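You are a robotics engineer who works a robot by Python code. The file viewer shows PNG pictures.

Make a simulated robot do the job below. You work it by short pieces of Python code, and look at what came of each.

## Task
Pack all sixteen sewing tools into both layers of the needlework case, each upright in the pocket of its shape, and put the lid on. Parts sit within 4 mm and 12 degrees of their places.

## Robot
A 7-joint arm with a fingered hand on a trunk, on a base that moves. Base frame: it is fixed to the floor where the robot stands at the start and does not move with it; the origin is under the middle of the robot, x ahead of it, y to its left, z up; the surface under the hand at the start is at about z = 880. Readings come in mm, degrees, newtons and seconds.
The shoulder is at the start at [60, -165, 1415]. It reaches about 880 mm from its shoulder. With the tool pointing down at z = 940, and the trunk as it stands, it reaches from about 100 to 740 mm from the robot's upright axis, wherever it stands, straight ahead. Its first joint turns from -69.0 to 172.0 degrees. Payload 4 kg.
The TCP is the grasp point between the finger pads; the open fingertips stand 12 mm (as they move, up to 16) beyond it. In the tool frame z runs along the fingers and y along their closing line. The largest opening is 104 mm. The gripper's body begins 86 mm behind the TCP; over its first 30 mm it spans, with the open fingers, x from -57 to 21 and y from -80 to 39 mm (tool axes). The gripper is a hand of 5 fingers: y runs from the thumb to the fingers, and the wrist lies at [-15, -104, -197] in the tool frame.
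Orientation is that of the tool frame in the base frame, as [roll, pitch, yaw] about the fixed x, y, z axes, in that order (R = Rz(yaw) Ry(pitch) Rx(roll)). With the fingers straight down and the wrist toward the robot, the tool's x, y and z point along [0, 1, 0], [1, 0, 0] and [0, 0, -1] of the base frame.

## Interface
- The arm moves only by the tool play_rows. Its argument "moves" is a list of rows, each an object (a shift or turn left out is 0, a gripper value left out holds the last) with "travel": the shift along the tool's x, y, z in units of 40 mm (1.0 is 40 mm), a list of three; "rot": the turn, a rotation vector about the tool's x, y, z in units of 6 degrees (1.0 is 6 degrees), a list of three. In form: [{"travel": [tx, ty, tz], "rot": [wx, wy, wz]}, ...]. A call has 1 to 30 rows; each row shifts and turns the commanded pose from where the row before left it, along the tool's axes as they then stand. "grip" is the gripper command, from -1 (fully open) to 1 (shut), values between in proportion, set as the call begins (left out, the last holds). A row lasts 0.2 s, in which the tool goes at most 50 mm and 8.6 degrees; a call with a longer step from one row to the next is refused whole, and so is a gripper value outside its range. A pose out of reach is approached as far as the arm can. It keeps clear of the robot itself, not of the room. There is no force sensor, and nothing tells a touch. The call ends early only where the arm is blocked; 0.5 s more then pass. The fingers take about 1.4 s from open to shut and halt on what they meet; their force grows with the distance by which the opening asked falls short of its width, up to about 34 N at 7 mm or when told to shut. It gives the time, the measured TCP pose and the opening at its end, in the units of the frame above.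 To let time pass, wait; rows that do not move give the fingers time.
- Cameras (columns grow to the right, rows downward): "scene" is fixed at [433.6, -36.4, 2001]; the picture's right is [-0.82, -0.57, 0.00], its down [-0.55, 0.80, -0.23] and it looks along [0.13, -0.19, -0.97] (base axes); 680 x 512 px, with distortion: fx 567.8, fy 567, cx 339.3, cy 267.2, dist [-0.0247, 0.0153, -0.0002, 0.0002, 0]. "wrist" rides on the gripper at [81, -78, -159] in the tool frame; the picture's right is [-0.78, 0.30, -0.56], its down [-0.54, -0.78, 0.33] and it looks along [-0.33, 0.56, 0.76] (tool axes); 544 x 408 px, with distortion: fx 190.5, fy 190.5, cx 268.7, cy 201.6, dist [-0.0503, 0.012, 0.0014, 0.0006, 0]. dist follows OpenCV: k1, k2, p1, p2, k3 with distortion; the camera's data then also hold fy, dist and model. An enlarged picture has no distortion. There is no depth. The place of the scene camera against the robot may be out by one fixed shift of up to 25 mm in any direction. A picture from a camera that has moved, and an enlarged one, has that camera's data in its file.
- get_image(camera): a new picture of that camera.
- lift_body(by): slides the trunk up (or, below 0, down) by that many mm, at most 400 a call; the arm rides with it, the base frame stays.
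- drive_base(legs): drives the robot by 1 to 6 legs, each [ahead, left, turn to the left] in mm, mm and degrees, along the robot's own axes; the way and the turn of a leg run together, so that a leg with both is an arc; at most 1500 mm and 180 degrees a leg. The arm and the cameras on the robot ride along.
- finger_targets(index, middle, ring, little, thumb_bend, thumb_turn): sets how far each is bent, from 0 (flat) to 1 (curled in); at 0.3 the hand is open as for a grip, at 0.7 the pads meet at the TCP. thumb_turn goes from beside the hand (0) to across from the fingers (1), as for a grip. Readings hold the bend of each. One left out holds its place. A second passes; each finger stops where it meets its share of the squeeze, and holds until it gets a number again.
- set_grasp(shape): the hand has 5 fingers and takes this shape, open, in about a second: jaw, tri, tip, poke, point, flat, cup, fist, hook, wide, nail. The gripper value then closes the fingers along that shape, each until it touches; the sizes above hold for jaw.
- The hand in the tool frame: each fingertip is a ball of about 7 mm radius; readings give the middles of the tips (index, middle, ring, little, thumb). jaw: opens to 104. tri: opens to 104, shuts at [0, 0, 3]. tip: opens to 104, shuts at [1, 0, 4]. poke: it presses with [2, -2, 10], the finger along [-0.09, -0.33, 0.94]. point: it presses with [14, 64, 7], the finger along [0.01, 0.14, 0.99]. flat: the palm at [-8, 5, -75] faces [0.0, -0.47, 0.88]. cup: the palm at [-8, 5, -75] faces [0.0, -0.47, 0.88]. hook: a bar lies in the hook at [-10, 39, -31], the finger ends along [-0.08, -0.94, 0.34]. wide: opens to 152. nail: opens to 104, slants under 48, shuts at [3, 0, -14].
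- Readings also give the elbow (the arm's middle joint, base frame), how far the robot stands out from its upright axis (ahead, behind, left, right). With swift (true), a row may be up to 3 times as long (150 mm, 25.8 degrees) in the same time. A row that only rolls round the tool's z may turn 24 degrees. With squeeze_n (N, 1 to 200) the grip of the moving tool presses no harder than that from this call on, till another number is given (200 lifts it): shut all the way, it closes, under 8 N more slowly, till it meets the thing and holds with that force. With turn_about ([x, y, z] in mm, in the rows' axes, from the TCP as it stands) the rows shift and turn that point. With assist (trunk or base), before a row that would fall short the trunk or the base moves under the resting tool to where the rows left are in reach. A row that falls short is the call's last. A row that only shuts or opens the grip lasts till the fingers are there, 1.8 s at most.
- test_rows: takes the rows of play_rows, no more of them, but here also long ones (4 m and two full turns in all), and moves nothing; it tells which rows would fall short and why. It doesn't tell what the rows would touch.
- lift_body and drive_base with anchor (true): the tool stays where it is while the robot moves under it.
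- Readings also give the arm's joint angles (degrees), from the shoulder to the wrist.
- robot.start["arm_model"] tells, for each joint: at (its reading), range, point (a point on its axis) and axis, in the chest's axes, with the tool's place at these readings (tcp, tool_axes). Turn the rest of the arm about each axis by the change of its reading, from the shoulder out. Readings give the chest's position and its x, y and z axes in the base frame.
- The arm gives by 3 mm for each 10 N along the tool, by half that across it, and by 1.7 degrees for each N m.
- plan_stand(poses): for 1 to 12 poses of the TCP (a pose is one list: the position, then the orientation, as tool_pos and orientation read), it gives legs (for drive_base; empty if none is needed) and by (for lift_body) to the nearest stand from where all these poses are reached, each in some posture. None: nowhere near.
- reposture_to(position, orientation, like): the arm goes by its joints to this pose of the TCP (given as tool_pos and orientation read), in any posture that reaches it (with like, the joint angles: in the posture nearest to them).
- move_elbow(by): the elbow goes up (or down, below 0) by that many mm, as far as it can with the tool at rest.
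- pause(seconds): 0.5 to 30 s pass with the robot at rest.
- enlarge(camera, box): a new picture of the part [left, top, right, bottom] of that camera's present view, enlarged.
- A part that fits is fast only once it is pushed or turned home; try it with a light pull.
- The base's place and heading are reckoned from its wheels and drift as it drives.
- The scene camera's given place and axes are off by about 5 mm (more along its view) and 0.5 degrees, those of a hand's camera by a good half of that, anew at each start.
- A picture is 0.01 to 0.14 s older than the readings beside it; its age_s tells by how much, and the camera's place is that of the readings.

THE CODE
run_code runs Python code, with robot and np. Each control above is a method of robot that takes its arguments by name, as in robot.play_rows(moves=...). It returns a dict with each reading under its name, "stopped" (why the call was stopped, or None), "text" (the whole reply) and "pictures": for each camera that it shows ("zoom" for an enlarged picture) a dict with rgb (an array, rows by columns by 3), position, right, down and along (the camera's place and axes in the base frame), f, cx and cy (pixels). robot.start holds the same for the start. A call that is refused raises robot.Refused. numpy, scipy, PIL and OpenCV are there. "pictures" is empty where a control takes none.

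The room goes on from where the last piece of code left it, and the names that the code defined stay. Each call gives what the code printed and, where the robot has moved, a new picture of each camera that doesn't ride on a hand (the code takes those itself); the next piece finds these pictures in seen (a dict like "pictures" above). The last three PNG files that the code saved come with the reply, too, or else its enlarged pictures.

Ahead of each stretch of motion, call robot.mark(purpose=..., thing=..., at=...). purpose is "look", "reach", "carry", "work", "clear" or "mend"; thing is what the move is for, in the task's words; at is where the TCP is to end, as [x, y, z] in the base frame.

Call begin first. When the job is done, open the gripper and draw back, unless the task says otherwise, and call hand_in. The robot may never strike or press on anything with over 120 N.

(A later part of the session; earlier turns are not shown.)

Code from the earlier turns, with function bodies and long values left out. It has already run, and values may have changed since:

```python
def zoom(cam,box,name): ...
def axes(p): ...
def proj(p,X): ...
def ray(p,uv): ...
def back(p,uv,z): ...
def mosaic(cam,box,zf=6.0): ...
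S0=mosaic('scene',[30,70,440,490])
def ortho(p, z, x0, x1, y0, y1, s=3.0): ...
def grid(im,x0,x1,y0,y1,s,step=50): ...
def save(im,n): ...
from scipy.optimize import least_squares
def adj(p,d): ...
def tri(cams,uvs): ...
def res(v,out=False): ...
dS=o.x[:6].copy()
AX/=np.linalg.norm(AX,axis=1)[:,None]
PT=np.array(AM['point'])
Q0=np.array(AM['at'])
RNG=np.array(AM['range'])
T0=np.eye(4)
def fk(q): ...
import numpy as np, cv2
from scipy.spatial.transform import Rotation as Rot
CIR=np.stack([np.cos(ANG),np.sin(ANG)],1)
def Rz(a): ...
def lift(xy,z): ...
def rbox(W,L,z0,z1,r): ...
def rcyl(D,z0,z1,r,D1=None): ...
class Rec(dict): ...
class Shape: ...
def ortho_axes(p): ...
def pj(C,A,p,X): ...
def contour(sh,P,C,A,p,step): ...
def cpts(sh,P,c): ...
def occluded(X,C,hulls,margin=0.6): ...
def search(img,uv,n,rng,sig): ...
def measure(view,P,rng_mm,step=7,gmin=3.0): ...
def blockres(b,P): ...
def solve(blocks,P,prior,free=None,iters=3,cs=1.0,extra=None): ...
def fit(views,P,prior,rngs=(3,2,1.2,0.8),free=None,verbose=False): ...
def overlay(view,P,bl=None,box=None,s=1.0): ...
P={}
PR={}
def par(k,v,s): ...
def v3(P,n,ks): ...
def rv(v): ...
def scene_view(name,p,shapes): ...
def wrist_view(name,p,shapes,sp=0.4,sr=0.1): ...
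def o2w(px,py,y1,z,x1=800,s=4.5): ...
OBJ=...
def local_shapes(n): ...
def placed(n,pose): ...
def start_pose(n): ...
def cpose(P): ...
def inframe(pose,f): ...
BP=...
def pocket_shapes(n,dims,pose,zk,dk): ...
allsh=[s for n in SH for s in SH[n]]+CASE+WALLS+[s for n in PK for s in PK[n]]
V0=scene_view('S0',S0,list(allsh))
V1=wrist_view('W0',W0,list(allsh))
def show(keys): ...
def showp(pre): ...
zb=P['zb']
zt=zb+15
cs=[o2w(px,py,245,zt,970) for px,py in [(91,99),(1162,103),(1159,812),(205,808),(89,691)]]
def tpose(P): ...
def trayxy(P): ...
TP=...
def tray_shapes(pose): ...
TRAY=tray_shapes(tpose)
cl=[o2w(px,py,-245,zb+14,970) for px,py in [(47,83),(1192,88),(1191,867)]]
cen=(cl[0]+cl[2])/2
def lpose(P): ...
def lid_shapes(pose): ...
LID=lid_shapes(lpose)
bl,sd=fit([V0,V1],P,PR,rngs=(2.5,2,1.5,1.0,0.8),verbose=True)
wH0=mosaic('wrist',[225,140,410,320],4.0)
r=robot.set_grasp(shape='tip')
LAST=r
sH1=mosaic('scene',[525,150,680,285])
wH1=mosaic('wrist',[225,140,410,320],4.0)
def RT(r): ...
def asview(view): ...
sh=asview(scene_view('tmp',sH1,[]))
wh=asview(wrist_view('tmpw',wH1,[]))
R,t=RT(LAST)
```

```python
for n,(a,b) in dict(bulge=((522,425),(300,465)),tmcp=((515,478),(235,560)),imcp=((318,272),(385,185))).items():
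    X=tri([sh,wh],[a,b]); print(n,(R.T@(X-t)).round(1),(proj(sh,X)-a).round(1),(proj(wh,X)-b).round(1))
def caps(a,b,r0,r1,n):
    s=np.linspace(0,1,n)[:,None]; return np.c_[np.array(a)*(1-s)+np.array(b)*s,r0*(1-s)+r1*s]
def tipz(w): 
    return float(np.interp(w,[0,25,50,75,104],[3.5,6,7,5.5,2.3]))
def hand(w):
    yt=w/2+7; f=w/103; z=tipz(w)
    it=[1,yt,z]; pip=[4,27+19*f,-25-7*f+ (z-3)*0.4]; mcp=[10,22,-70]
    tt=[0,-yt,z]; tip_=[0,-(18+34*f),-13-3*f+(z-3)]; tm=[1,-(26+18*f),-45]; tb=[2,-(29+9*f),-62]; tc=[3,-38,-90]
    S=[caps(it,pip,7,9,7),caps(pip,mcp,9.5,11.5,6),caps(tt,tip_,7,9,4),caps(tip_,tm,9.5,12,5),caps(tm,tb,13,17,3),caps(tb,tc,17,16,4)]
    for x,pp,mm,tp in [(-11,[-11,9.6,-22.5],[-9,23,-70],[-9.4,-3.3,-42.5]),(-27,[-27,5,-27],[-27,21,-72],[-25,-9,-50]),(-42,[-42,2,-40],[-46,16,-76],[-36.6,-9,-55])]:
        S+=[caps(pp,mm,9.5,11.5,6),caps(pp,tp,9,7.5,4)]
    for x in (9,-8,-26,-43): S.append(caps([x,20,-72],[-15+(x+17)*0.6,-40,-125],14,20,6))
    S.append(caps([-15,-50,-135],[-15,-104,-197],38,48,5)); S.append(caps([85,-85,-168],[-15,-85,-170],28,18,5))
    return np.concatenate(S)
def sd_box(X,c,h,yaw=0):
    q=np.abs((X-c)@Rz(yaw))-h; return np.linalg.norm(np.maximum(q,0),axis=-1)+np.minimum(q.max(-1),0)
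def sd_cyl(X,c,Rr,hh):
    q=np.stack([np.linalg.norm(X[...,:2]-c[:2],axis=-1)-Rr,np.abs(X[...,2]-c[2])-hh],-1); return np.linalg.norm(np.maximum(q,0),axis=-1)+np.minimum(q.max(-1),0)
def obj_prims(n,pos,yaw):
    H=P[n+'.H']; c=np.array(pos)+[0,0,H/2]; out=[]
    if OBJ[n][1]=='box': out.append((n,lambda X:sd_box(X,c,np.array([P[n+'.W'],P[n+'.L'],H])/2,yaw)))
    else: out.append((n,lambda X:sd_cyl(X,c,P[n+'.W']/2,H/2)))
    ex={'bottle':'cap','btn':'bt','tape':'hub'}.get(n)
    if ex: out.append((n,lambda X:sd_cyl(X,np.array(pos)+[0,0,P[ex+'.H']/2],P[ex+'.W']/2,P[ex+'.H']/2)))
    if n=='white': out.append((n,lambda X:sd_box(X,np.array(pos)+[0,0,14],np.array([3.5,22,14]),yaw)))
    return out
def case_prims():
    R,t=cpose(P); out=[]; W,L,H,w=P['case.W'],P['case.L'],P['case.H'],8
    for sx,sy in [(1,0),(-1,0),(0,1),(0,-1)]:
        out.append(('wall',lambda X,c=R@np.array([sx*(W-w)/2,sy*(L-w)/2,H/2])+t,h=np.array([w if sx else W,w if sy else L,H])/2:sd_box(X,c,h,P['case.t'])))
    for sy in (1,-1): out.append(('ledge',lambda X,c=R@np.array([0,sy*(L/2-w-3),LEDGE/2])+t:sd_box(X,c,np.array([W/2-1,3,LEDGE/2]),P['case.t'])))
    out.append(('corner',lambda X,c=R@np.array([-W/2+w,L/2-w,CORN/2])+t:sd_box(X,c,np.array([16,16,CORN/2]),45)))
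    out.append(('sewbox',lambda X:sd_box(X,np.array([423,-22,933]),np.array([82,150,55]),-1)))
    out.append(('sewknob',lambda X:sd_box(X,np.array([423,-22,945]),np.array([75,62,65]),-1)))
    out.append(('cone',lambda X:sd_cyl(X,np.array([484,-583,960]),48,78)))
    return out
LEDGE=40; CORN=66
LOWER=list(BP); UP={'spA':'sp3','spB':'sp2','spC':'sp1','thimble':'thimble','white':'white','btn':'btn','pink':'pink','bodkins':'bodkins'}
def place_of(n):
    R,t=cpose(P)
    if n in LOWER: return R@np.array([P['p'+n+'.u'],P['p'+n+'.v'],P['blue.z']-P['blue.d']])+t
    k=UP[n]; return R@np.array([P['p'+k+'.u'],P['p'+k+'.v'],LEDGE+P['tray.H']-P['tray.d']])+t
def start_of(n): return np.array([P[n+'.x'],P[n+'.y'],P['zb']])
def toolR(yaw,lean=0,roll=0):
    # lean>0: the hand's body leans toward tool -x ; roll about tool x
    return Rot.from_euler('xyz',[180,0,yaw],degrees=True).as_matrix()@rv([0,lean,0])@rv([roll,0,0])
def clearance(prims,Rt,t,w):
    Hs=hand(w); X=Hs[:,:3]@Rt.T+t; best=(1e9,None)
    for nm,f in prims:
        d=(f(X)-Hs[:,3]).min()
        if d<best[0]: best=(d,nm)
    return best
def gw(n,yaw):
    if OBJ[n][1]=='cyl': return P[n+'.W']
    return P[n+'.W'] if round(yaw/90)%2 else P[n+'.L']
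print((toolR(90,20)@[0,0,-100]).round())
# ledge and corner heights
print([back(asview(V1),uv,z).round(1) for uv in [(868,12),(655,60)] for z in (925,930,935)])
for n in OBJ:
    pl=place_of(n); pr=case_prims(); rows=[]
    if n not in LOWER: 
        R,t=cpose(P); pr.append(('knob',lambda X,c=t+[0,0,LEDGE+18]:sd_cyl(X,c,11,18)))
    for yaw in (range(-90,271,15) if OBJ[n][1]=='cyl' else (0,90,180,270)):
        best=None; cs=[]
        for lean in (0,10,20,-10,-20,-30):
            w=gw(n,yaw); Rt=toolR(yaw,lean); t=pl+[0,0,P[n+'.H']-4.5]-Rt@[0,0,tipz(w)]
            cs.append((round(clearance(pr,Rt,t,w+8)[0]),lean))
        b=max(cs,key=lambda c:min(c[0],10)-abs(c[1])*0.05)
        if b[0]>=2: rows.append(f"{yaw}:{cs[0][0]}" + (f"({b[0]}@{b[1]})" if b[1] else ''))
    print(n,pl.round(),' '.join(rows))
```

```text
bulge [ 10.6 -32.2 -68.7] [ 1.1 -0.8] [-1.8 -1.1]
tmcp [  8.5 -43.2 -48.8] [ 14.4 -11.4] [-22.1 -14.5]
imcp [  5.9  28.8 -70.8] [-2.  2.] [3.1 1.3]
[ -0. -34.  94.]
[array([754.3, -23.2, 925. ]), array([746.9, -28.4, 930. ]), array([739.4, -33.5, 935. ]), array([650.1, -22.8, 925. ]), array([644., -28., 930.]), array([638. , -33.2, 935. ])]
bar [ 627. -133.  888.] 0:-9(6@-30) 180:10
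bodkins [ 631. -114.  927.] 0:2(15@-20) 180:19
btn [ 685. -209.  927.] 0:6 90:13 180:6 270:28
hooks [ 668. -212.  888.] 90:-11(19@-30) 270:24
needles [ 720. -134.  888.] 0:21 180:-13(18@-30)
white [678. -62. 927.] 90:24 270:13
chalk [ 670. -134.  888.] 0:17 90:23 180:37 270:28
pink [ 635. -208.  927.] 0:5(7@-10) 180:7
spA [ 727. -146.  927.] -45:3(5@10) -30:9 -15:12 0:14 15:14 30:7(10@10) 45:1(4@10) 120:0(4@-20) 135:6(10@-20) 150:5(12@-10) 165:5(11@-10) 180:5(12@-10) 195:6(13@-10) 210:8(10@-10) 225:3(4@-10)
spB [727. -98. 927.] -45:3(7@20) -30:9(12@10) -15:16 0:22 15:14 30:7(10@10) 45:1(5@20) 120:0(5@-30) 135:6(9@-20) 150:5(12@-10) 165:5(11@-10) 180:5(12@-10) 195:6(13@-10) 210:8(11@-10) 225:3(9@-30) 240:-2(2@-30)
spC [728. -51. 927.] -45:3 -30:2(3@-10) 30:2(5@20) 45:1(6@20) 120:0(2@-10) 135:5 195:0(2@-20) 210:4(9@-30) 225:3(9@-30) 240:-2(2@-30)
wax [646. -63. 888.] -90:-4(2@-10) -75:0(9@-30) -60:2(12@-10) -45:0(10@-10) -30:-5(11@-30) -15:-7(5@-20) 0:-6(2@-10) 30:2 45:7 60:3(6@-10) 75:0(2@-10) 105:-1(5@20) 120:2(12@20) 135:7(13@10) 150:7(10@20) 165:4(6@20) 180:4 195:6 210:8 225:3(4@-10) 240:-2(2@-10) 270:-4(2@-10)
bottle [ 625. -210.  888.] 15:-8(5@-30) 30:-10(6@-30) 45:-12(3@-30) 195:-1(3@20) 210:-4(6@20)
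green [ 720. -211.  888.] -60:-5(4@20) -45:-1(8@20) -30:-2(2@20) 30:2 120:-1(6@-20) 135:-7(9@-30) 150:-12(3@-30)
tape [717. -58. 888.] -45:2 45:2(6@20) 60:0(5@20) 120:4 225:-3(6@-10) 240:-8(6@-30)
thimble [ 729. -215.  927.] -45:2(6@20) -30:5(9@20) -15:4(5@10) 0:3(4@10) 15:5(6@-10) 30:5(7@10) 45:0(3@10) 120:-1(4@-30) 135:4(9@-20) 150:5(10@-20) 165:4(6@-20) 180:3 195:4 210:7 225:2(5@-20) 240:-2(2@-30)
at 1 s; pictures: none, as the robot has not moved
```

```python
def fkJ(q):
    R=np.eye(3); t=np.zeros(3); pts=[]; axs=[]
    for i in range(7):
        pts.append(R@PT[i]+t); axs.append(R@AX[i])
        a=np.radians(q[i]-Q0[i]); k=AX[i]; K=np.array([[0,-k[2],k[1]],[k[2],0,-k[0]],[-k[1],k[0],0]]); Ri=np.eye(3)+np.sin(a)*K+(1-np.cos(a))*K@K
        t=t+R@(PT[i]-Ri@PT[i]); R=R@Ri
    Rt=R@T0[:3,:3]; p=R@T0[:3,3]+t; pts=np.array(pts); axs=np.array(axs)
    J=np.r_[np.cross(axs,p-pts).T,axs.T*200]
    return Rt,p,pts,J
MID=RNG.mean(1); HALF=(RNG[:,1]-RNG[:,0])/2
def ik(Rd,pd,q0,iters=40,null=0.5):
    q=np.array(q0,float)
    for it in range(iters):
        Rt,p,pts,J=fkJ(q); e=np.r_[pd-p,Rot.from_matrix(Rd@Rt.T).as_rotvec()*200]
        Ji=J.T@np.linalg.inv(J@J.T+np.eye(6)*30); dq=np.degrees(Ji@e)
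        u=(q-MID)/HALF; g=-u**5*25*(null if it<iters-6 else 0); g[3]=0
        dq+=(np.eye(7)-Ji@J)@g; m=np.abs(dq).max()
        q=np.clip(q+dq*min(1,20/max(m,1e-9)),RNG[:,0],RNG[:,1])
    Rt,p,pts,J=fkJ(q); e=np.r_[pd-p,Rot.from_matrix(Rd@Rt.T).as_rotvec()*200]
    return q,np.linalg.norm(e),pts
def stand_ik(st,Rt,t,q0=None):
    x,y,h,dz=st; Rc=Rz(h); c=np.array([x,y,1414.4+dz])+Rc@[-2,-8,0]
    q,e,pts=ik(Rc.T@Rt,Rc.T@(t-c),[20,40,20,70,40,-40,0] if q0 is None else q0)
    return q,e,pts@Rc.T+c
tests=[('tapeP',(620,37,912),60,20),('tape',(717,-58,912),50,20),('green',(720,-211,912),135,-25),('green2',(720,-211,912),-45,20),('greenP',(620,203,912),135,-25),('bottle',(625,-210,915),205,20),('bottle2',(625,-210,915),20,-30),
('needP',(677,-469,912),180,-25),('need',(720,-134,912),180,-25),('need0',(720,-134,912),0,0),('need0P',(677,-469,912),0,0),('barP',(742,-340,915),185,0),('bar',(627,-133,915),180,0),('bodP',(740,-456,912),175,0),('hooks',(668,-212,912),90,-25),('whiteP',(746,188,912),97,0),('pinkP',(681,118,912),182,0),
('tray',(877,111,922),100,0),('lid',(872,-382,922),90,0),('high',(679,-135,1070),90,0)]
for st in [(85,-100,60,-150),(85,-100,45,-200),(85,-60,30,-250),(85,-100,60,-50)]:
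    print(st)
    for n,t,yaw,lean in tests:
        q,e,pts=stand_ik(st,toolR(yaw,lean),np.array(t,float)); mg=np.minimum(q-RNG[:,0],RNG[:,1]-q)
        print(f"  {n:8s} e={e:5.1f} mg={mg.min():4.0f} q={q.round()} elbow={pts[3].round()}")
```

```text
(85, -100, 60, -150)
  tapeP    e=  0.0 mg=  16 q=[ -4.   1.  25. 128. -23. -92.  65.] elbow=[ 271. -146.  925.]
  tape     e=  0.0 mg=  26 q=[  4.   5.  46. 118. -19. -87.  56.] elbow=[ 317. -122.  929.]
  green    e=  0.0 mg=  29 q=[-26.  20.  62. 115.  35. -71. -36.] elbow=[ 309. -314.  980.]
  green2   e=  0.0 mg=  30 q=[ 57.   8.  89.  86. -98. -85. 110.] elbow=[ 457.   78. 1085.]
  greenP   e=  0.0 mg=  23 q=[ 16.  20.  -8. 107. -12. -92.  11.] elbow=[ 412. -100.  962.]
  bottle   e=  0.0 mg=  11 q=[ -45.   54.   51.   80.  104. -104.  -81.] elbow=[ 444. -383. 1124.]
  bottle2  e=  0.0 mg=  22 q=[ 47.  -1.  83. 102. -92. -85.  24.] elbow=[ 398.   77. 1036.]
  needP    e=  0.0 mg=  20 q=[ -46.   33.   94.   62.   87.  -95. -123.] elbow=[ 335. -406. 1075.]
  need     e=  0.0 mg=  38 q=[-28.  30.  59. 104.  69. -74. -77.] elbow=[ 358. -337. 1010.]
  need0    e=  0.0 mg=  23 q=[ 52.  -0.  78.  93. -85. -85.  63.] elbow=[ 412.   90. 1059.]
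  need0P   e=  0.0 mg=  26 q=[ 14.  28.  96.  91. -44. -89.  40.] elbow=[ 447. -163.  982.]
  barP     e=  0.0 mg=  15 q=[ -39.   54.   70.   51.   90. -100. -101.] elbow=[ 453. -373. 1119.]
  bar      e=  0.0 mg=  28 q=[-36.  34.  59. 107.  82. -87. -59.] elbow=[ 359. -369. 1039.]
  bodP     e=  6.3 mg=   2 q=[ -42.   71.   70.    4.   93.  -99. -125.] elbow=[ 513. -349. 1191.]
  hooks    e=  0.0 mg=  20 q=[-21.  17.  49. 124.  -6. -92.  11.] elbow=[ 307. -278.  960.]
  whiteP   e=  0.0 mg=  29 q=[ 26.  19.  11.  86.  -9. -86.  36.] elbow=[440. -55. 987.]
  pinkP    e=  0.0 mg=  52 q=[  3.  59.   1.  91.  80. -63. -36.] elbow=[ 527. -256. 1094.]
  tray     e=  0.0 mg=  42 q=[ 32.  37.  11.  65.   9. -73.  26.] elbow=[ 519.  -99. 1048.]
  lid      e=  0.0 mg=  47 q=[-19.  49.  75.  60.  38. -66. -12.] elbow=[ 460. -324. 1066.]
  high     e=  0.0 mg=  13 q=[ -38.   48.   66.  130.   43. -102.   48.] elbow=[ 427. -375. 1093.]
(85, -100, 45, -200)
  tapeP    e=  0.0 mg=  16 q=[  9.  -3.   8. 126. -31. -99.  58.] elbow=[ 287. -116.  883.]
  tape     e=  0.0 mg=  21 q=[ 16.   2.  27. 116. -26. -94.  52.] elbow=[ 339. -112.  894.]
  green    e=  0.0 mg=  26 q=[-23.  41.  40. 118.  36. -73. -17.] elbow=[ 349. -402.  981.]
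  green2   e=  0.0 mg=  16 q=[  62.   -7.   76.   84. -102.  -91.  111.] elbow=[ 445.   51. 1061.]
  greenP   e=  0.0 mg=  19 q=[ 31.  13. -25. 101. -10. -96.  10.] elbow=[426. -92. 940.]
  bottle   e=  0.0 mg=  19 q=[-26.  75.  22.  83. 117. -96. -76.] elbow=[ 465. -425. 1134.]
  bottle2  e=  0.0 mg=  10 q=[ 50. -13.  64. 101. -96. -93.  23.] elbow=[ 390.   46. 1003.]
  needP    e=  0.0 mg=  21 q=[ -38.   43.   80.   75.   90.  -94. -111.] elbow=[ 318. -454. 1029.]
  need     e=  0.0 mg=  37 q=[-21.  50.  35. 107.  74. -66. -63.] elbow=[ 393. -412. 1017.]
  need0    e=  0.0 mg=  12 q=[ 54. -11.  61.  90. -88. -93.  65.] elbow=[ 407.   54. 1026.]
  need0P   e=  0.0 mg=  30 q=[ 40.  20.  80.  97. -61. -85.  31.] elbow=[ 485. -132.  978.]
  barP     e=  0.0 mg=  20 q=[-25.  68.  43.  59. 102. -95. -92.] elbow=[ 446. -430. 1105.]
  bar      e=  0.0 mg=  35 q=[-27.  54.  38. 109.  89. -80. -48.] elbow=[ 395. -429. 1041.]
  bodP     e=  0.0 mg=  16 q=[ -25.   71.   51.   36.   96.  -99. -103.] elbow=[ 454. -430. 1122.]
  hooks    e=  0.0 mg=  11 q=[ -11.   37.   24.  125.    1. -104.   24.] elbow=[ 370. -351.  950.]
  whiteP   e=  0.0 mg=  25 q=[ 41.  12.  -8.  79.  -8. -90.  38.] elbow=[457. -63. 975.]
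  pinkP    e=  0.0 mg=  44 q=[ 38.  51. -29.  87.  78. -71. -32.] elbow=[ 533. -253. 1050.]
  tray     e=  0.0 mg=  40 q=[ 51.  25.  -6.  57.   5. -75.  25.] elbow=[ 522.  -98. 1035.]
  lid      e=  0.0 mg=  48 q=[ -7.  60.  42.  66.  46. -67.   2.] elbow=[ 453. -394. 1055.]
  high     e=  0.0 mg=  16 q=[-23.  75.  43. 126.  54. -99.  62.] elbow=[ 467. -424. 1141.]
(85, -60, 30, -250)
  tapeP    e=  0.0 mg=  10 q=[  18.   -7.   -3.  125.  -31. -105.   51.] elbow=[305. -81. 849.]
  tape     e=  0.0 mg=  15 q=[  25.   -1.   14.  114.  -27. -100.   48.] elbow=[361. -97. 866.]
  green    e=  0.0 mg=  29 q=[-10.  64.  17. 115.  46. -67.  -6.] elbow=[ 368. -446. 1020.]
  green2   e=  0.0 mg=   8 q=[  63.  -15.   61.   80. -101.  -99.  109.] elbow=[ 445.   34. 1021.]
  greenP   e=  0.0 mg=  14 q=[  44.   10.  -42.  100.    1. -101.   15.] elbow=[456. -95. 934.]
  bottle   e=  0.0 mg=  13 q=[  47.   74.  -47.   78.  119. -102.  -74.] elbow=[ 456. -413. 1103.]
  bottle2  e=  0.0 mg=   6 q=[  49.  -17.   47.   97.  -96. -101.   19.] elbow=[400.  25. 958.]
  needP    e=  0.0 mg=  22 q=[ -28.   59.   61.   71.   97.  -93. -108.] elbow=[ 313. -471. 1022.]
  need     e=  0.0 mg=  41 q=[  5.  68.   2. 103.  85. -60. -59.] elbow=[ 403. -434. 1040.]
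  need0    e=  0.0 mg=   6 q=[  54.  -17.   44.   86.  -85. -101.   63.] elbow=[417.  34. 984.]
  need0P   e=  0.0 mg=  29 q=[ 52.  13.  67.  93. -68. -86.  29.] elbow=[ 494. -131.  969.]
  barP     e=  0.0 mg=  19 q=[ 37.  74. -23.  52. 108. -96. -92.] elbow=[ 447. -421. 1097.]
  bar      e=  0.0 mg=  38 q=[  2.  73.   2. 106. 102. -73. -47.] elbow=[ 403. -447. 1069.]
  bodP     e=  0.0 mg=  12 q=[  53.   73.  -26.   23.   95. -103. -106.] elbow=[ 466. -406. 1114.]
  hooks    e=  0.0 mg=  10 q=[  10.   60.   -6.  123.   21. -105.   40.] elbow=[ 409. -405.  998.]
  whiteP   e=  0.0 mg=  22 q=[ 51.   8. -26.  76.   2. -93.  42.] elbow=[478. -75. 968.]
  pinkP    e=  0.0 mg=  39 q=[ 56.  40. -44.  83.  81. -76. -33.] elbow=[ 523. -240. 1026.]
  tray     e=  0.0 mg=  38 q=[ 63.  15. -20.  50.  10. -76.  25.] elbow=[ 521.  -94. 1031.]
  lid      e=  0.0 mg=  45 q=[ 32.  61.   4.  59.  47. -70.   0.] elbow=[ 458. -384. 1038.]
  high     e=  0.0 mg=  18 q=[ 64.  78. -41. 119.  62. -97.  61.] elbow=[ 456. -420. 1142.]
(85, -100, 60, -50)
  tapeP    e=  0.0 mg=  27 q=[-12.   4.  19. 115. -23. -77.  80.] elbow=[ 260. -198. 1030.]
  tape     e=  0.0 mg=  28 q=[ -4.   5.  41. 105. -18. -72.  69.] elbow=[ 291. -164. 1027.]
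  green    e=  0.0 mg=  37 q=[-29.  17.  54. 103.  32. -53. -37.] elbow=[ 287. -316. 1078.]
  green2   e=  0.0 mg=  32 q=[ 47.   9.  91.  74. -89. -83. 122.] elbow=[ 442.   41. 1137.]
  greenP   e=  0.0 mg=  39 q=[ 10.  17.  -9.  95. -16. -76.  17.] elbow=[ 383. -117. 1048.]
  bottle   e=  0.0 mg=  21 q=[-36.  54.  32.  68. 102. -94. -92.] elbow=[ 455. -361. 1203.]
  bottle2  e=  0.0 mg=  22 q=[ 33.  -1.  80.  90. -79. -88.  37.] elbow=[ 367.   23. 1082.]
  needP    e=  0.0 mg=  26 q=[ -40.   34.   86.   47.   86.  -87. -137.] elbow=[ 353. -388. 1158.]
  need     e=  0.0 mg=  38 q=[-28.  27.  50.  93.  70. -61. -87.] elbow=[ 343. -330. 1100.]
  need0    e=  0.0 mg=  24 q=[ 39.   1.  76.  82. -74. -84.  76.] elbow=[ 392.   42. 1106.]
  need0P   e=  0.0 mg=  32 q=[  1.  22.  91.  80. -33. -83.  58.] elbow=[ 390. -203. 1058.]
  barP     e=  0.0 mg=  24 q=[ -27.   56.   53.   32.   91.  -91. -116.] elbow=[ 476. -341. 1203.]
  bar      e=  0.0 mg=  33 q=[-33.  29.  49.  96.  77. -78. -70.] elbow=[ 342. -351. 1116.]
  bodP     e= 48.4 mg=   0 q=[ -35.   67.   27.    2.  130.  -93. -129.] elbow=[ 506. -341. 1253.]
  hooks    e=  0.0 mg=  33 q=[-23.  12.  43. 111. -12. -76.  19.] elbow=[ 275. -276. 1056.]
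  whiteP   e=  0.0 mg=  40 q=[ 22.  17.  11.  75. -12. -71.  40.] elbow=[ 418.  -64. 1072.]
  pinkP    e=  0.0 mg=  57 q=[  4.  49.  -2.  80.  76. -58. -47.] elbow=[ 500. -234. 1146.]
  tray     e=  0.0 mg=  50 q=[ 31.  32.  14.  52.   4. -57.  25.] elbow=[ 500.  -83. 1129.]
  lid      e=  0.0 mg=  44 q=[-18.  48.  65.  46.  45. -50. -17.] elbow=[ 460. -316. 1159.]
  high     e=  0.0 mg=  17 q=[-28.  32.  53. 127.  25. -93.  37.] elbow=[ 365. -336. 1112.]
at 1 s; pictures: none, as the robot has not moved
```

```python
th=np.radians(60); Vm=np.array([[np.sin(th),-(1-np.cos(th))],[1-np.cos(th),np.sin(th)]])/th
al=np.linalg.solve(Vm,[84,-172]); print(al)
robot.mark(purpose='reach',thing='chalk',at=[648,-163,1133])
r=robot.drive_base(legs=[[float(al[0]),float(al[1]),60.0]]); print(r['text']); LAST=r
w=robot.get_image(camera='wrist')['pictures']['wrist']; save(cv2.resize(w['rgb'],None,fx=2,fy=2,interpolation=cv2.INTER_CUBIC),'t1')
```

```text
[ -13.87941611 -199.96904247]
t: 4.2
tool_pos: [643.4, -160.7, 1132.5]
orientation: [-179.9, -0.1, 150.4]
gripper_width: 103.8
shape: tip
bend: [0.3, 0.93, 0.95, 0.96, 0.3, 0.97]
fingertips: [[-0.1, 58.2, 2.1], [-8.4, -2.5, -46.8], [-25.0, -6.9, -55.5], [-37.9, -8.1, -61.0], [-0.2, -60.3, 2.8]]
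joint angles: [-26.8, 32.6, 61.2, 120.7, 64.2, -89.9, -21.1]
elbow: [369.6, -398.5, 1163.2]
trunk travel left (down, up): [-910.0, 0.0]
robot x, y, heading: [75.5, -173.9, 60.5]
stands out: [355.0, 240.0, 240.0, 548.0]
chest position: [84.8, -174.0, 1416.0]
chest axes: [[0.4946, 0.8691, -0.0001], [-0.8691, 0.4946, 0.0036], [0.0032, -0.0017, 1.0]]
at 4 s; pictures: scene, t1.png
```

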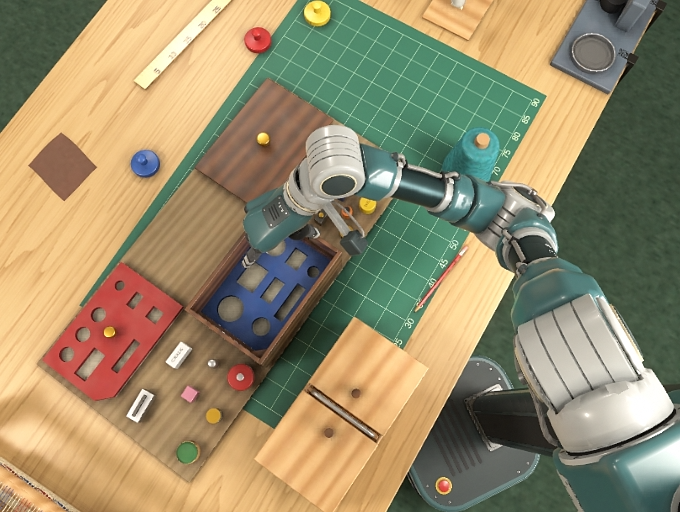

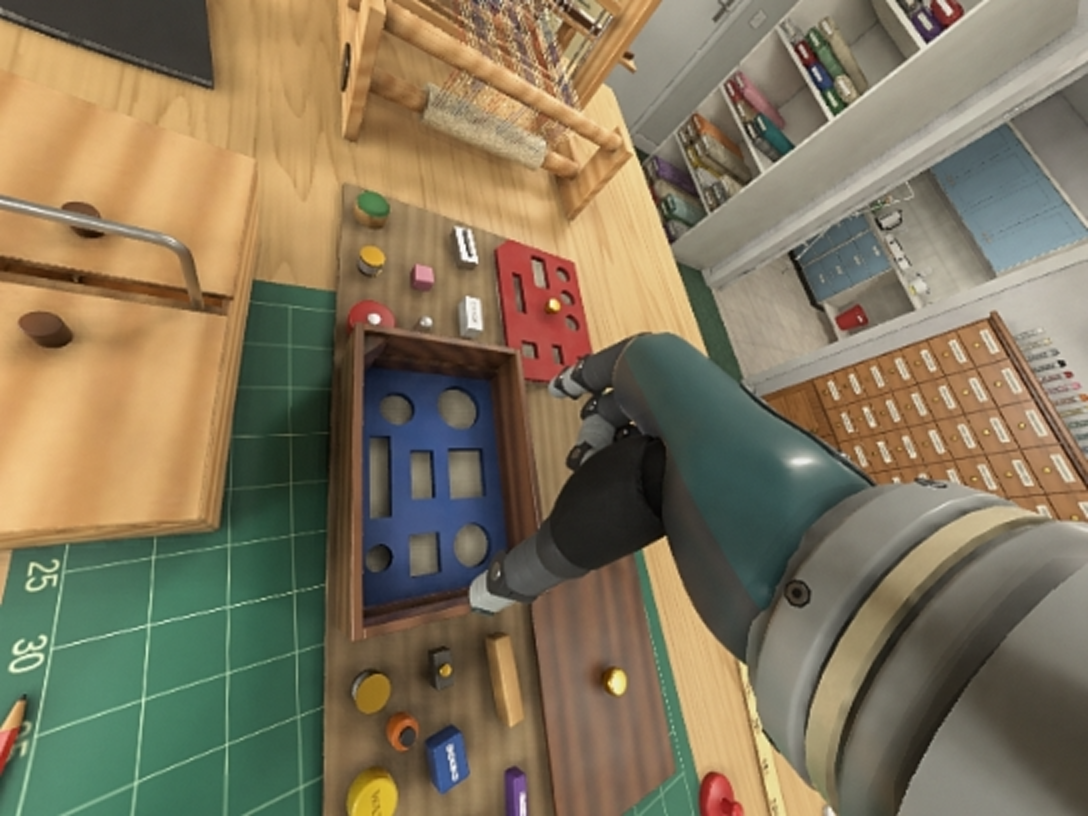

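```python
W1=mosaic('wrist',[0,60,350,408]); save(cv2.resize(W1['rgb'],None,fx=0.6,fy=0.6,interpolation=cv2.INTER_AREA),'t1'); print(W1['rgb'].shape)
for k in 'xy': PR['W0.'+k]=(0,5)
PR['W0.c']=(0,0.7)
def handmask(view,r,w=None,grow=2.5):
    R,t=RT(r); Hs=hand(r['gripper_width'] if w is None else w)[:-5]; C,A=view['cam'](P); p=view['p']; m=np.zeros(p['rgb'].shape[:2],np.uint8)
    X=Hs[:,:3]@R.T+t
    for x,rad in zip(X,Hs[:,3]+grow):
        d=x-C; L=np.linalg.norm(d)
        if L<rad*1.3: continue
        d/=L; e1=np.cross(d,[0.3,0.5,0.8]); e1/=np.linalg.norm(e1); e2=np.cross(d,e1)
        ring=x+rad/np.sqrt(1-(rad/L)**2)*(CIR[::3,:1]*e1+CIR[::3,1:]*e2)
        if ((ring-C)@A[2]).min()<10: continue
        cv2.fillConvexPoly(m,pj(C,A,p,ring).round().astype(np.int32),1)
    return m
V2=wrist_view('W1',W1,allsh+TRAY+LID); V2['mask']=handmask(V2,LAST)
im=overlay(V2,P); im[V2['mask']>0]=(im[V2['mask']>0]*0.7+[70,0,0]).astype(np.uint8)
save(im[100:,950:],'t2')
```

```text
(2209, 2228, 3)
at 4 s; pictures: t1.png
```

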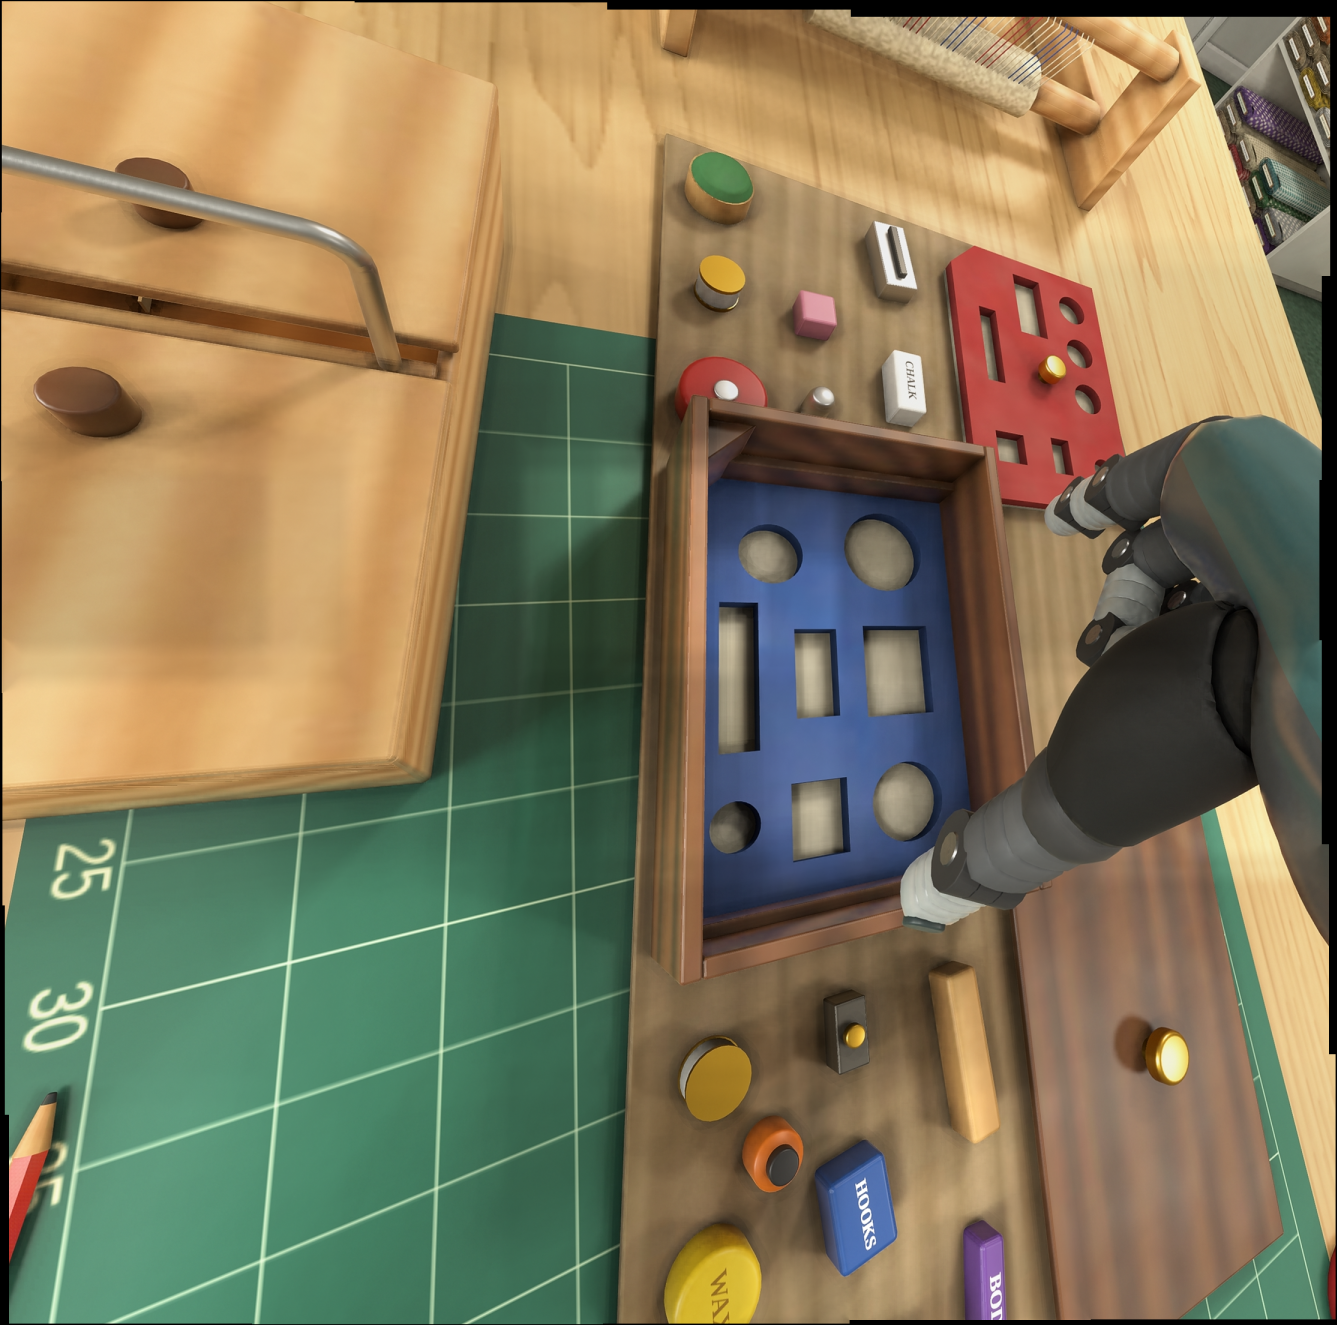

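```python
def pts_fit(view,pairs):
    n=view['name']; ks=[n+'.'+k for k in 'xyzabc']
    def f(v):
        for k,x in zip(ks,v): P[k]=x
        C,A=view['cam'](P); X=np.array([a for a,b in pairs]); uv=np.array([b for a,b in pairs],float)
        return np.r_[(pj(C,A,view['p'],X)-uv).ravel(),v[:3]/5,v[3:]/0.5]
    o=least_squares(f,np.zeros(6)); f(o.x); print(o.x.round(2),np.abs(o.fun).max().round(1))
Rc,tc=cpose(P)
def cp(u,v,z): return Rc@np.array([u,v,z])+tc
def pc(n,su,sv): return cp(P['p'+n+'.u']+su*P['p'+n+'.W']/2,P['p'+n+'.v']+sv*P['p'+n+'.L']/2,P['blue.z'])
k=1/0.6
pairs=[(pc('needles',-1,1),(863*k,627*k)),(pc('needles',1,-1),(933*k,712*k)),(pc('bar',-1,-1),(719*k,753*k)),(pc('hooks',1,-1),(850*k,852*k)),
(start_of('spA')+[0,0,22],(717*k,1082*k)),(start_of('spC')+[0,0,22],(722*k,273*k)),(np.array([P['lid.x'],P['lid.y'],P['zb']+P['lk.H']]),(1171*k,1055*k)),(start_of('bottle')+[0,0,29.7],(783*k,1165*k))]
pts_fit(V2,pairs)
P['white.H']=22;P['green.H']=21; P['tk.h']=11; P['tk.W']=21.5; P['tk.H']=33
free0=lambda k:k.startswith('W1.')
for k in 'xyz': PR['W1.'+k]=(0,5)
for k in 'abc': PR['W1.'+k]=(0,0.5)
bl,sd=fit([V2],P,PR,rngs=(2.5,1.5),free=free0,verbose=True); showp('W1')
for k in 'xyz': PR['W1.'+k]=(0,0.4)
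for k in 'abc': PR['W1.'+k]=(0,0.1)
bl=[b for v in (V0,V1,V2) for b in measure(v,P,2.0)]; sd=solve(bl,P,PR,iters=4,cs=3)
bl,sd=fit([V0,V1,V2],P,PR,rngs=(2,1.5,1.0,0.8),verbose=True)
show(['zb'])
for n in ['S','HE','W0','W1','case','blue','tray','tk','lid','lk','lev','hub']+list(OBJ): showp(n)
save(overlay(V2,P,bl,[1050,200,1950,1000],1.5),'t2'); save(overlay(V2,P,bl,[1050,950,2200,2209],1.0),'t3')
```

```text
[  4.82 -10.8   -0.27  -0.2   -0.07  -1.07] 3.2
W1 2563 med 0.24 in 0.83
W1.x=6.3±0.1 | W1.y=-13.2±0.1 | W1.z=-1.1±0.1 | W1.a=0.1±0.0 | W1.b=0.1±0.0 | W1.c=-1.0±0.0
S0 3476 med 0.12 in 0.95
W0 1177 med 0.16 in 0.93
W1 2557 med 0.15 in 0.9
zb=883.2±2.1
S.x=-5.3±1.8 | S.y=12.7±1.7 | S.z=-2.4±2.4 | S.a=-0.1±0.0 | S.b=-0.3±0.1 | S.c=0.2±0.2
HE.x=2.9±1.6 | HE.y=5.6±1.5 | HE.z=-0.6±1.7 | HE.a=-0.4±0.1 | HE.b=-0.0±0.1 | HE.c=0.3±0.1
W0.x=2.2±1.8 | W0.y=8.4±1.9 | W0.z=0.2±0.3 | W0.a=-0.1±0.1 | W0.b=0.0±0.1 | W0.c=1.0±0.1
W1.x=0.1±0.4 | W1.y=-0.3±0.4 | W1.z=-0.2±0.3 | W1.a=0.0±0.1 | W1.b=0.1±0.1 | W1.c=-0.1±0.1
case.x=675.8±1.5 | case.y=-127.1±1.5 | case.t=0.1±0.2 | case.W=176.8±0.3 | case.L=256.9±0.5 | case.H=81.9±0.2 | case.w=7.6±0.1
blue.z=16.8±0.1 | blue.d=11.0±0.1
tray.x=871.9±1.8 | tray.y=119.9±1.8 | tray.t=0.0±0.2 | tray.W=159.0±0.3 | tray.L=239.4±0.4 | tray.H=13.8±0.2 | tray.d=10.0±0.1 | tray.c=26.3±0.2
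tk.W=21.2±0.3 | tk.H=32.9±0.6 | tk.h=11.8±0.7 | tk.u=-0.6±0.3 | tk.v=-0.2±0.2
lid.x=869.9±1.7 | lid.y=-373.7±1.8 | lid.t=0.1±0.2 | lid.W=175.2±0.4 | lid.L=256.5±0.5 | lid.H=12.9±0.3 | lid.h=2.8±0.3
lk.W=27.8±0.2 | lk.H=33.7±0.4 | lk.h=10.5±0.4 | lk.u=-0.1±0.3 | lk.v=0.5±0.2
lev.W=4.7±0.4 | lev.L=43.8±0.5 | lev.H=25.3±0.5
hub.W=13.0±0.2 | hub.H=23.8±0.5
bar.x=739.3±1.6 | bar.y=-333.3±1.6 | bar.W=17.9±0.2 | bar.H=25.6±0.3 | bar.t=5.1±0.2 | bar.L=78.0±0.2 | bar.r=2.5±0.3
bodkins.x=738.9±1.7 | bodkins.y=-448.9±1.6 | bodkins.W=13.5±0.2 | bodkins.H=20.4±0.4 | bodkins.t=-5.0±0.3 | bodkins.L=68.1±0.2 | bodkins.r=3.1±0.4
btn.x=675.7±1.5 | btn.y=-308.1±1.5 | btn.W=15.9±0.2 | btn.H=18.5±0.3 | btn.t=1.6±0.6 | btn.L=30.1±0.2 | btn.r=0.7±0.3
hooks.x=675.7±1.6 | hooks.y=-378.6±1.5 | hooks.W=27.9±0.2 | hooks.H=24.0±0.4 | hooks.t=7.9±0.4 | hooks.L=35.9±0.2 | hooks.r=2.7±0.4
needles.x=675.8±1.8 | needles.y=-462.1±1.6 | needles.W=39.8±0.2 | needles.H=21.7±0.4 | needles.t=-1.9±0.4 | needles.L=52.1±0.2 | needles.r=2.3±0.4
white.x=739.4±1.9 | white.y=195.5±1.7 | white.W=25.8±0.2 | white.H=18.3±0.5 | white.t=7.1±0.3 | white.L=57.8±0.2 | white.r=1.2±0.4
chalk.x=739.0±1.7 | chalk.y=79.6±1.6 | chalk.W=22.0±0.2 | chalk.H=24.1±0.6 | chalk.t=0.0±0.4 | chalk.L=48.1±0.2 | chalk.r=1.9±0.4
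pink.x=675.6±1.7 | pink.y=124.9±1.6 | pink.W=24.1±0.2 | pink.H=20.8±0.5 | pink.t=2.8±0.9 | pink.L=24.0±0.2 | pink.r=2.1±0.4
spA.x=613.3±1.5 | spA.y=-308.1±1.5 | spA.W=27.0±0.1 | spA.H=22.3±0.2 | spA.r=0.0
spB.x=613.4±1.7 | spB.y=-464.0±1.5 | spB.W=27.0±0.2 | spB.H=22.3±0.3 | spB.r=0.0
spC.x=613.4±1.7 | spC.y=130.1±1.5 | spC.W=26.6±0.1 | spC.H=22.0±0.2 | spC.r=0.0
wax.x=613.3±1.6 | wax.y=-383.4±1.5 | wax.W=34.1±0.1 | wax.H=23.1±0.5 | wax.r=1.6±0.4
bottle.x=638.4±1.6 | bottle.y=-345.4±1.5 | bottle.W=22.0±0.1 | bottle.H=23.5±0.4 | bottle.r=2.1±0.4
green.x=613.1±1.9 | green.y=210.0±1.6 | green.W=40.8±0.2 | green.H=19.3±0.8 | green.r=1.3±0.5
tape.x=615.2±1.6 | tape.y=44.0±1.5 | tape.W=50.0±0.1 | tape.H=20.8±0.5 | tape.r=1.7±0.4
thimble.x=675.4±1.6 | thimble.y=54.4±1.5 | thimble.W=18.0±0.2 | thimble.H=22.0±1.0 | thimble.r=0.9±0.6 | thimble.W1=13.6±0.7
at 4 s; pictures: t2.png, t3.png
```

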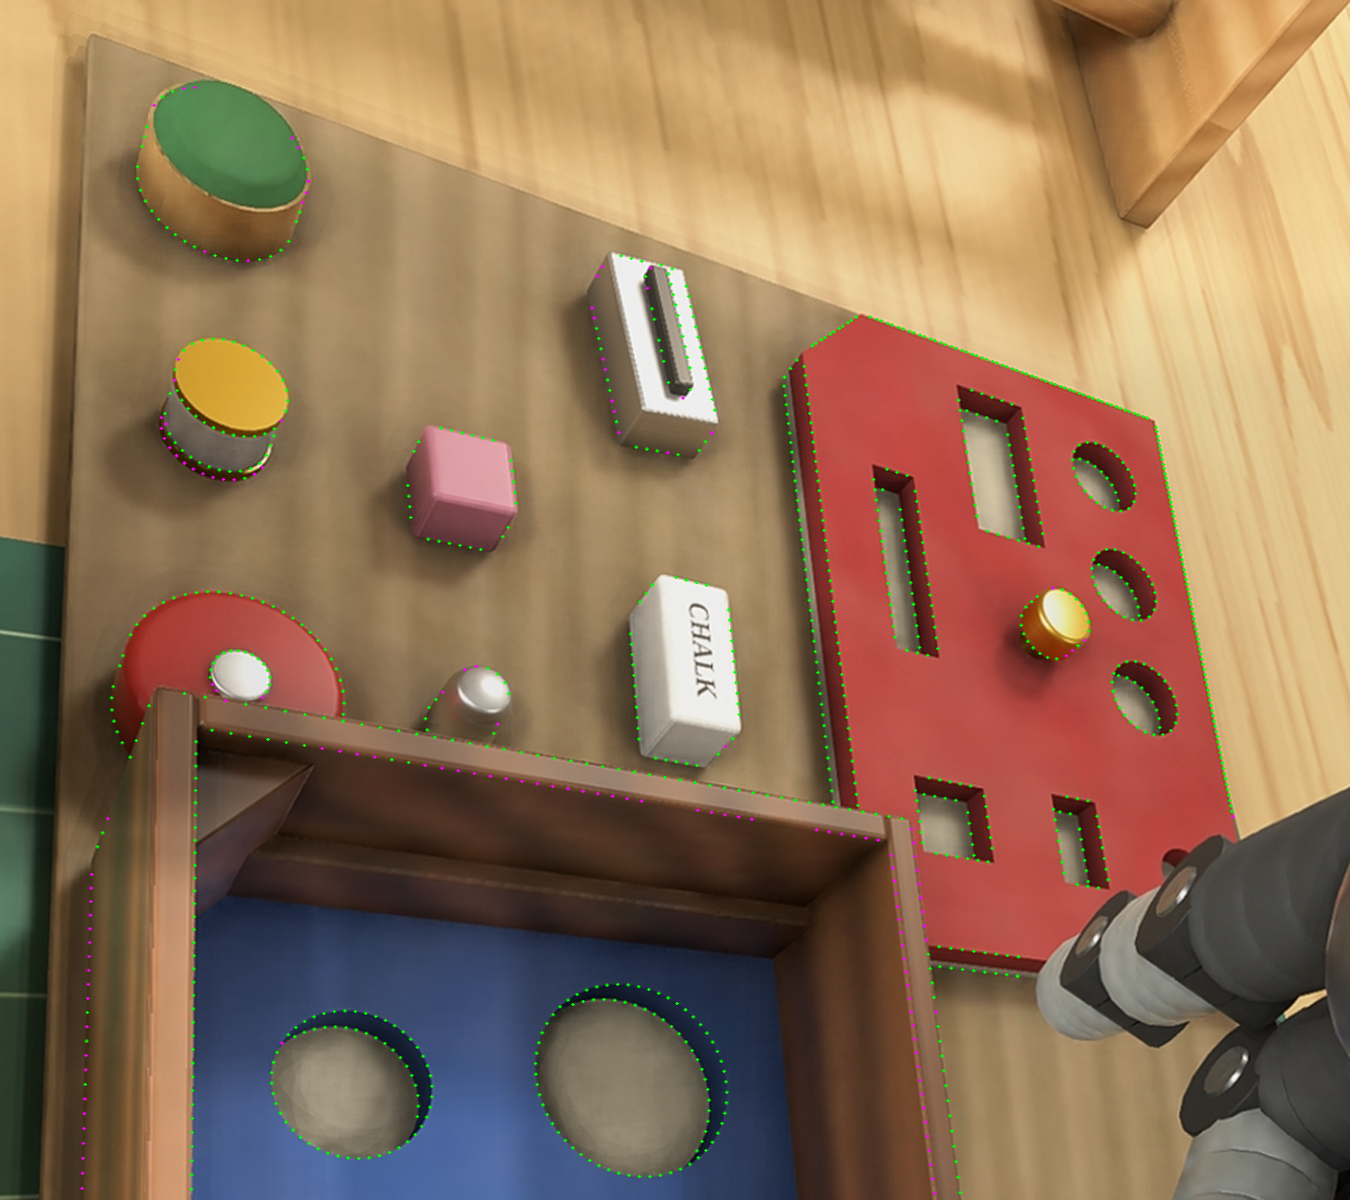

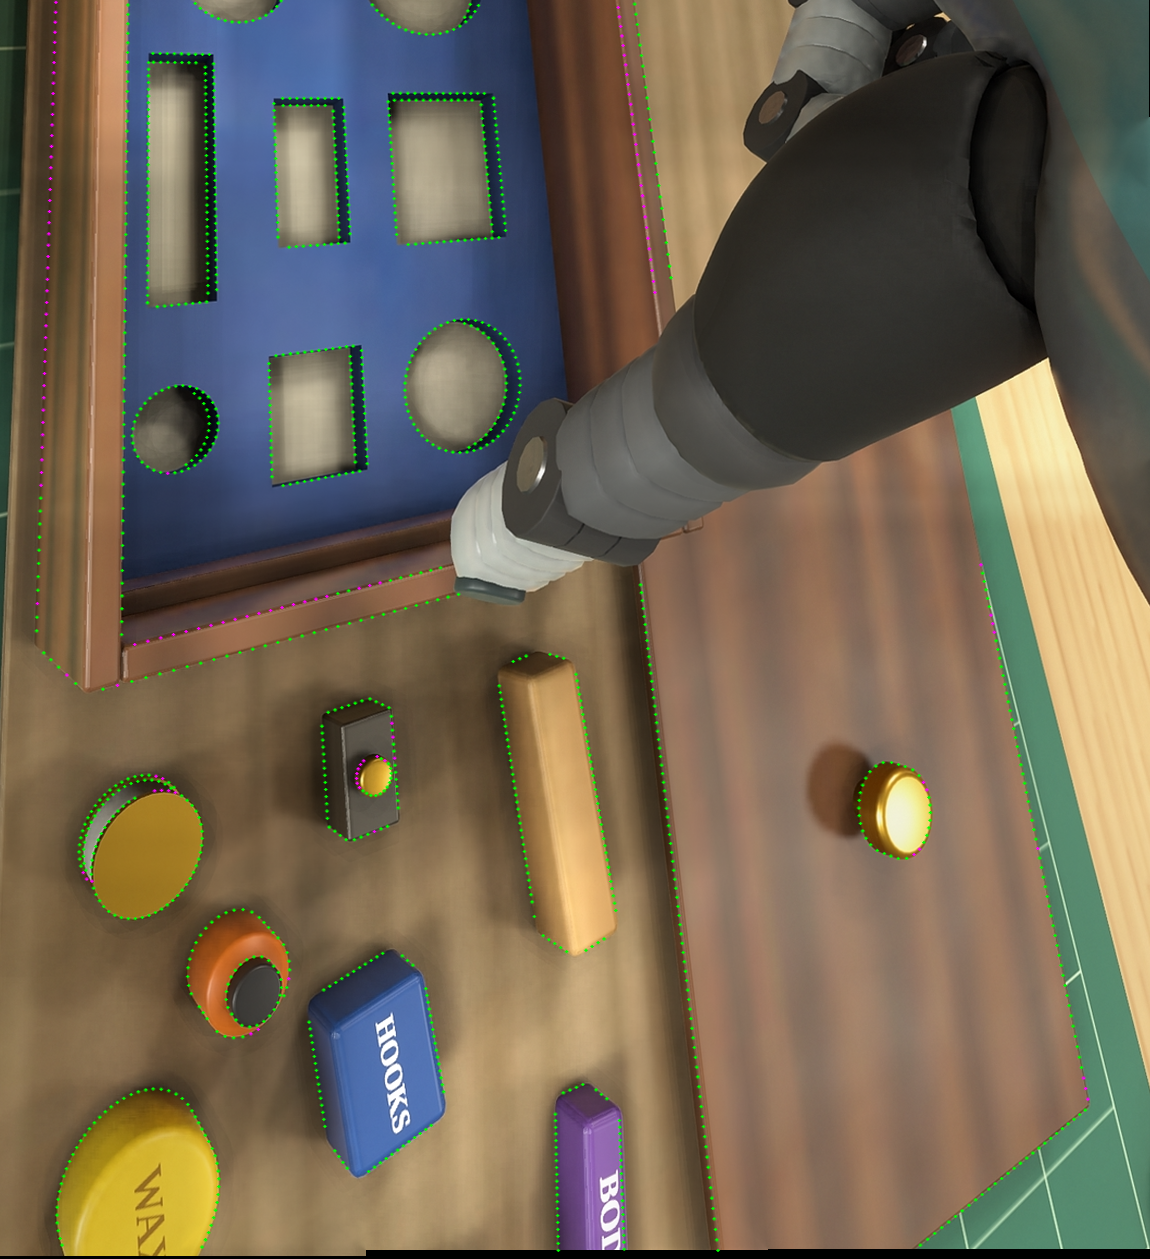

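```python
for k in 'xy': PR['W0.'+k]=(0,30)
PR['W0.c']=(0,3)
for k in 'xy': PR['S.'+k]=(0,25)
PR['S.c']=(0,2)
bl,sd=fit([V0,V1,V2],P,PR,rngs=(1.0,0.8),verbose=True)
show(['zb'])
for n in ['S','HE','W0','W1','case','chalk']: showp(n)
s_=asview(V0); w_=asview(V2)
a=ray(s_,(850*2,970*2)); b=ray(s_,(1040*2,1105*2)); nrm=np.cross(a,b)
for uv in [(100,172),(300,225),(360,270),(390,360)]:
    d=ray(w_,np.array(uv)/0.6); tt=nrm@(s_['position']-w_['position'])/(nrm@d); print('handle',(w_['position']+tt*d).round())
print('knob',tri([s_,w_],[(986*2,977*2),np.array((78,390))/0.6]).round())
print('loom feet',back(w_,np.array((678,55))/0.6,879).round(),back(w_,np.array((1088,210))/0.6,879).round())
lib2=r'''
from scipy.spatial.transform import Slerp
from scipy.interpolate import CubicSpline
def grip_of(w): return float(np.clip(1-2*w/104,-1,1))
def path(start,wps,vmax=42,wmax=7.5,acc=14,vend=6,blend=30,v0=8):
    # start, wps: (R,t). Rounded corners; returns poses, one per row
    Rs=[start[0]]+[w[0] for w in wps]; ts=[np.array(start[1],float)]+[np.array(w[1],float) for w in wps]
    pts=[ts[0]]; key=[0]
    def line(a,b):
        n=max(2,int(np.linalg.norm(b-a)/1.0)); return [a+(b-a)*s for s in np.linspace(0,1,n+1)[1:]]
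    for i in range(1,len(ts)):
        if i<len(ts)-1:
            a,b,c=ts[i-1],ts[i],ts[i+1]; la,lc=np.linalg.norm(a-b),np.linalg.norm(c-b)
            bl_=wps[i-1][2] if len(wps[i-1])>2 else blend
            ra=min(bl_,la*(0.5 if i>1 else 0.9)); rc=min(bl_,lc*(0.5 if i<len(ts)-2 else 0.9))
            p0=b+(a-b)/max(la,1e-6)*ra; p2=b+(c-b)/max(lc,1e-6)*rc
            pts+=line(pts[-1],p0); S=np.linspace(0,1,41)[1:]
            arc=[(1-s)**2*p0+2*s*(1-s)*b+s*s*p2 for s in S]; key.append(len(pts)+19); pts+=arc
        else: pts+=line(pts[-1],ts[i]); key.append(len(pts)-1)
    pts=np.array(pts); s=np.r_[0,np.cumsum(np.linalg.norm(np.diff(pts,axis=0),axis=1)+1e-4)]
    u=np.zeros(len(s))
    for i in range(len(key)-1):
        I=slice(key[i],key[i+1]+1); x=(s[I]-s[key[i]])/(s[key[i+1]]-s[key[i]]); u[I]=i+x
    rots=Slerp(np.arange(len(Rs)),Rot.from_matrix(np.array(Rs)))(np.clip(u,0,len(Rs)-1))
    da=np.degrees((rots[1:]*rots[:-1].inv()).magnitude()); ds=np.diff(s)
    dl=np.hypot(ds,da*vmax/wmax*0.9); dl=np.maximum(dl,da*vmax/wmax); L=np.r_[0,np.cumsum(dl)]
    v=np.minimum(vmax,np.minimum(np.sqrt(v0**2+2*acc*L),np.sqrt(vend**2+2*acc*0.6*(L[-1]-L))))
    T=np.r_[0,np.cumsum(dl/(0.5*(v[1:]+v[:-1])))]; n=max(1,int(np.ceil(T[-1])))
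    tt=np.linspace(0,T[-1],n+1)[1:]; uu=np.interp(tt,T,u)
    RR=Slerp(np.arange(len(Rs)),Rot.from_matrix(np.array(Rs)))(np.clip(uu,0,len(Rs)-1)).as_matrix()
    return [(RR[i],np.array([np.interp(tt[i],T,pts[:,k]) for k in range(3)])) for i in range(n)]
def to_rows(start,poses):
    R,t=start; rows=[]
    for R2,t2 in poses:
        rows.append(dict(travel=[float(x) for x in R.T@(t2-t)/40],rot=[float(x) for x in np.degrees(Rot.from_matrix(R.T@R2).as_rotvec())/6])); R,t=R2,t2
    return rows
'''
exec(lib2); open('mot.py','w').write(lib2)
def lid_prims():
    R,t=lpose(P); return [('lid',lambda X:sd_box(X,t+[0,0,6.5],np.array([88,128,6.5]),P['lid.t'])),('lidknob',lambda X:sd_cyl(X,t+[0,0,17],14,17))]
def tray_prims(pose):
    R,t=pose(P); yaw=np.degrees(np.arctan2(R[1,0],R[0,0])); return [('tray',lambda X:sd_box(X,t+[0,0,7],np.array([79.3,119.3,7]),yaw)),('trayknob',lambda X:sd_cyl(X,t+[0,0,16.5],11,16.5))]
CMD=RT(LAST)
for gv in (0.2,):
    poses=path(CMD,[(toolR(100),np.array([735,60,1030.])),(toolR(90),np.array([742,80,960.]))])
    print(len(poses)); print(robot.test_rows(moves=to_rows(CMD,poses))['text'])
```

```text
S0 3483 med 0.12 in 0.95
W0 1175 med 0.16 in 0.92
W1 2553 med 0.14 in 0.9
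zb=883.5±2.1
S.x=-4.8±1.9 | S.y=12.9±1.9 | S.z=-2.8±2.4 | S.a=-0.1±0.0 | S.b=-0.3±0.1 | S.c=0.2±0.2
HE.x=3.4±1.7 | HE.y=5.3±1.6 | HE.z=-0.1±1.8 | HE.a=-0.4±0.1 | HE.b=0.0±0.1 | HE.c=0.3±0.2
W0.x=2.3±2.0 | W0.y=9.5±2.1 | W0.z=0.3±0.3 | W0.a=-0.1±0.1 | W0.b=0.0±0.1 | W0.c=1.0±0.1
W1.x=0.1±0.4 | W1.y=-0.2±0.4 | W1.z=-0.2±0.3 | W1.a=0.0±0.1 | W1.b=0.1±0.1 | W1.c=-0.1±0.1
case.x=676.4±1.5 | case.y=-126.7±1.5 | case.t=0.1±0.2 | case.W=176.8±0.3 | case.L=256.8±0.5 | case.H=81.8±0.2 | case.w=7.7±0.1
chalk.x=739.7±1.8 | chalk.y=79.8±1.7 | chalk.W=22.0±0.2 | chalk.H=24.0±0.6 | chalk.t=0.0±0.4 | chalk.L=48.1±0.2 | chalk.r=1.9±0.4
handle [ 431.  -13. 1049.]
handle [ 468.  -13. 1046.]
handle [ 479.  -13. 1030.]
handle [480. -12. 974.]
knob [419. -54. 999.]
loom feet [587. 339. 879.] [989. 369. 879.]
14
every row is in reach
fingertips at the last pose, as now bent (base frame): [[799.0, 80.0, 959.0], [738.0, 71.0, 1008.0], [734.0, 55.0, 1016.0], [733.0, 43.0, 1022.0], [681.0, 80.0, 959.0]]
at 4 s; pictures: scene
```

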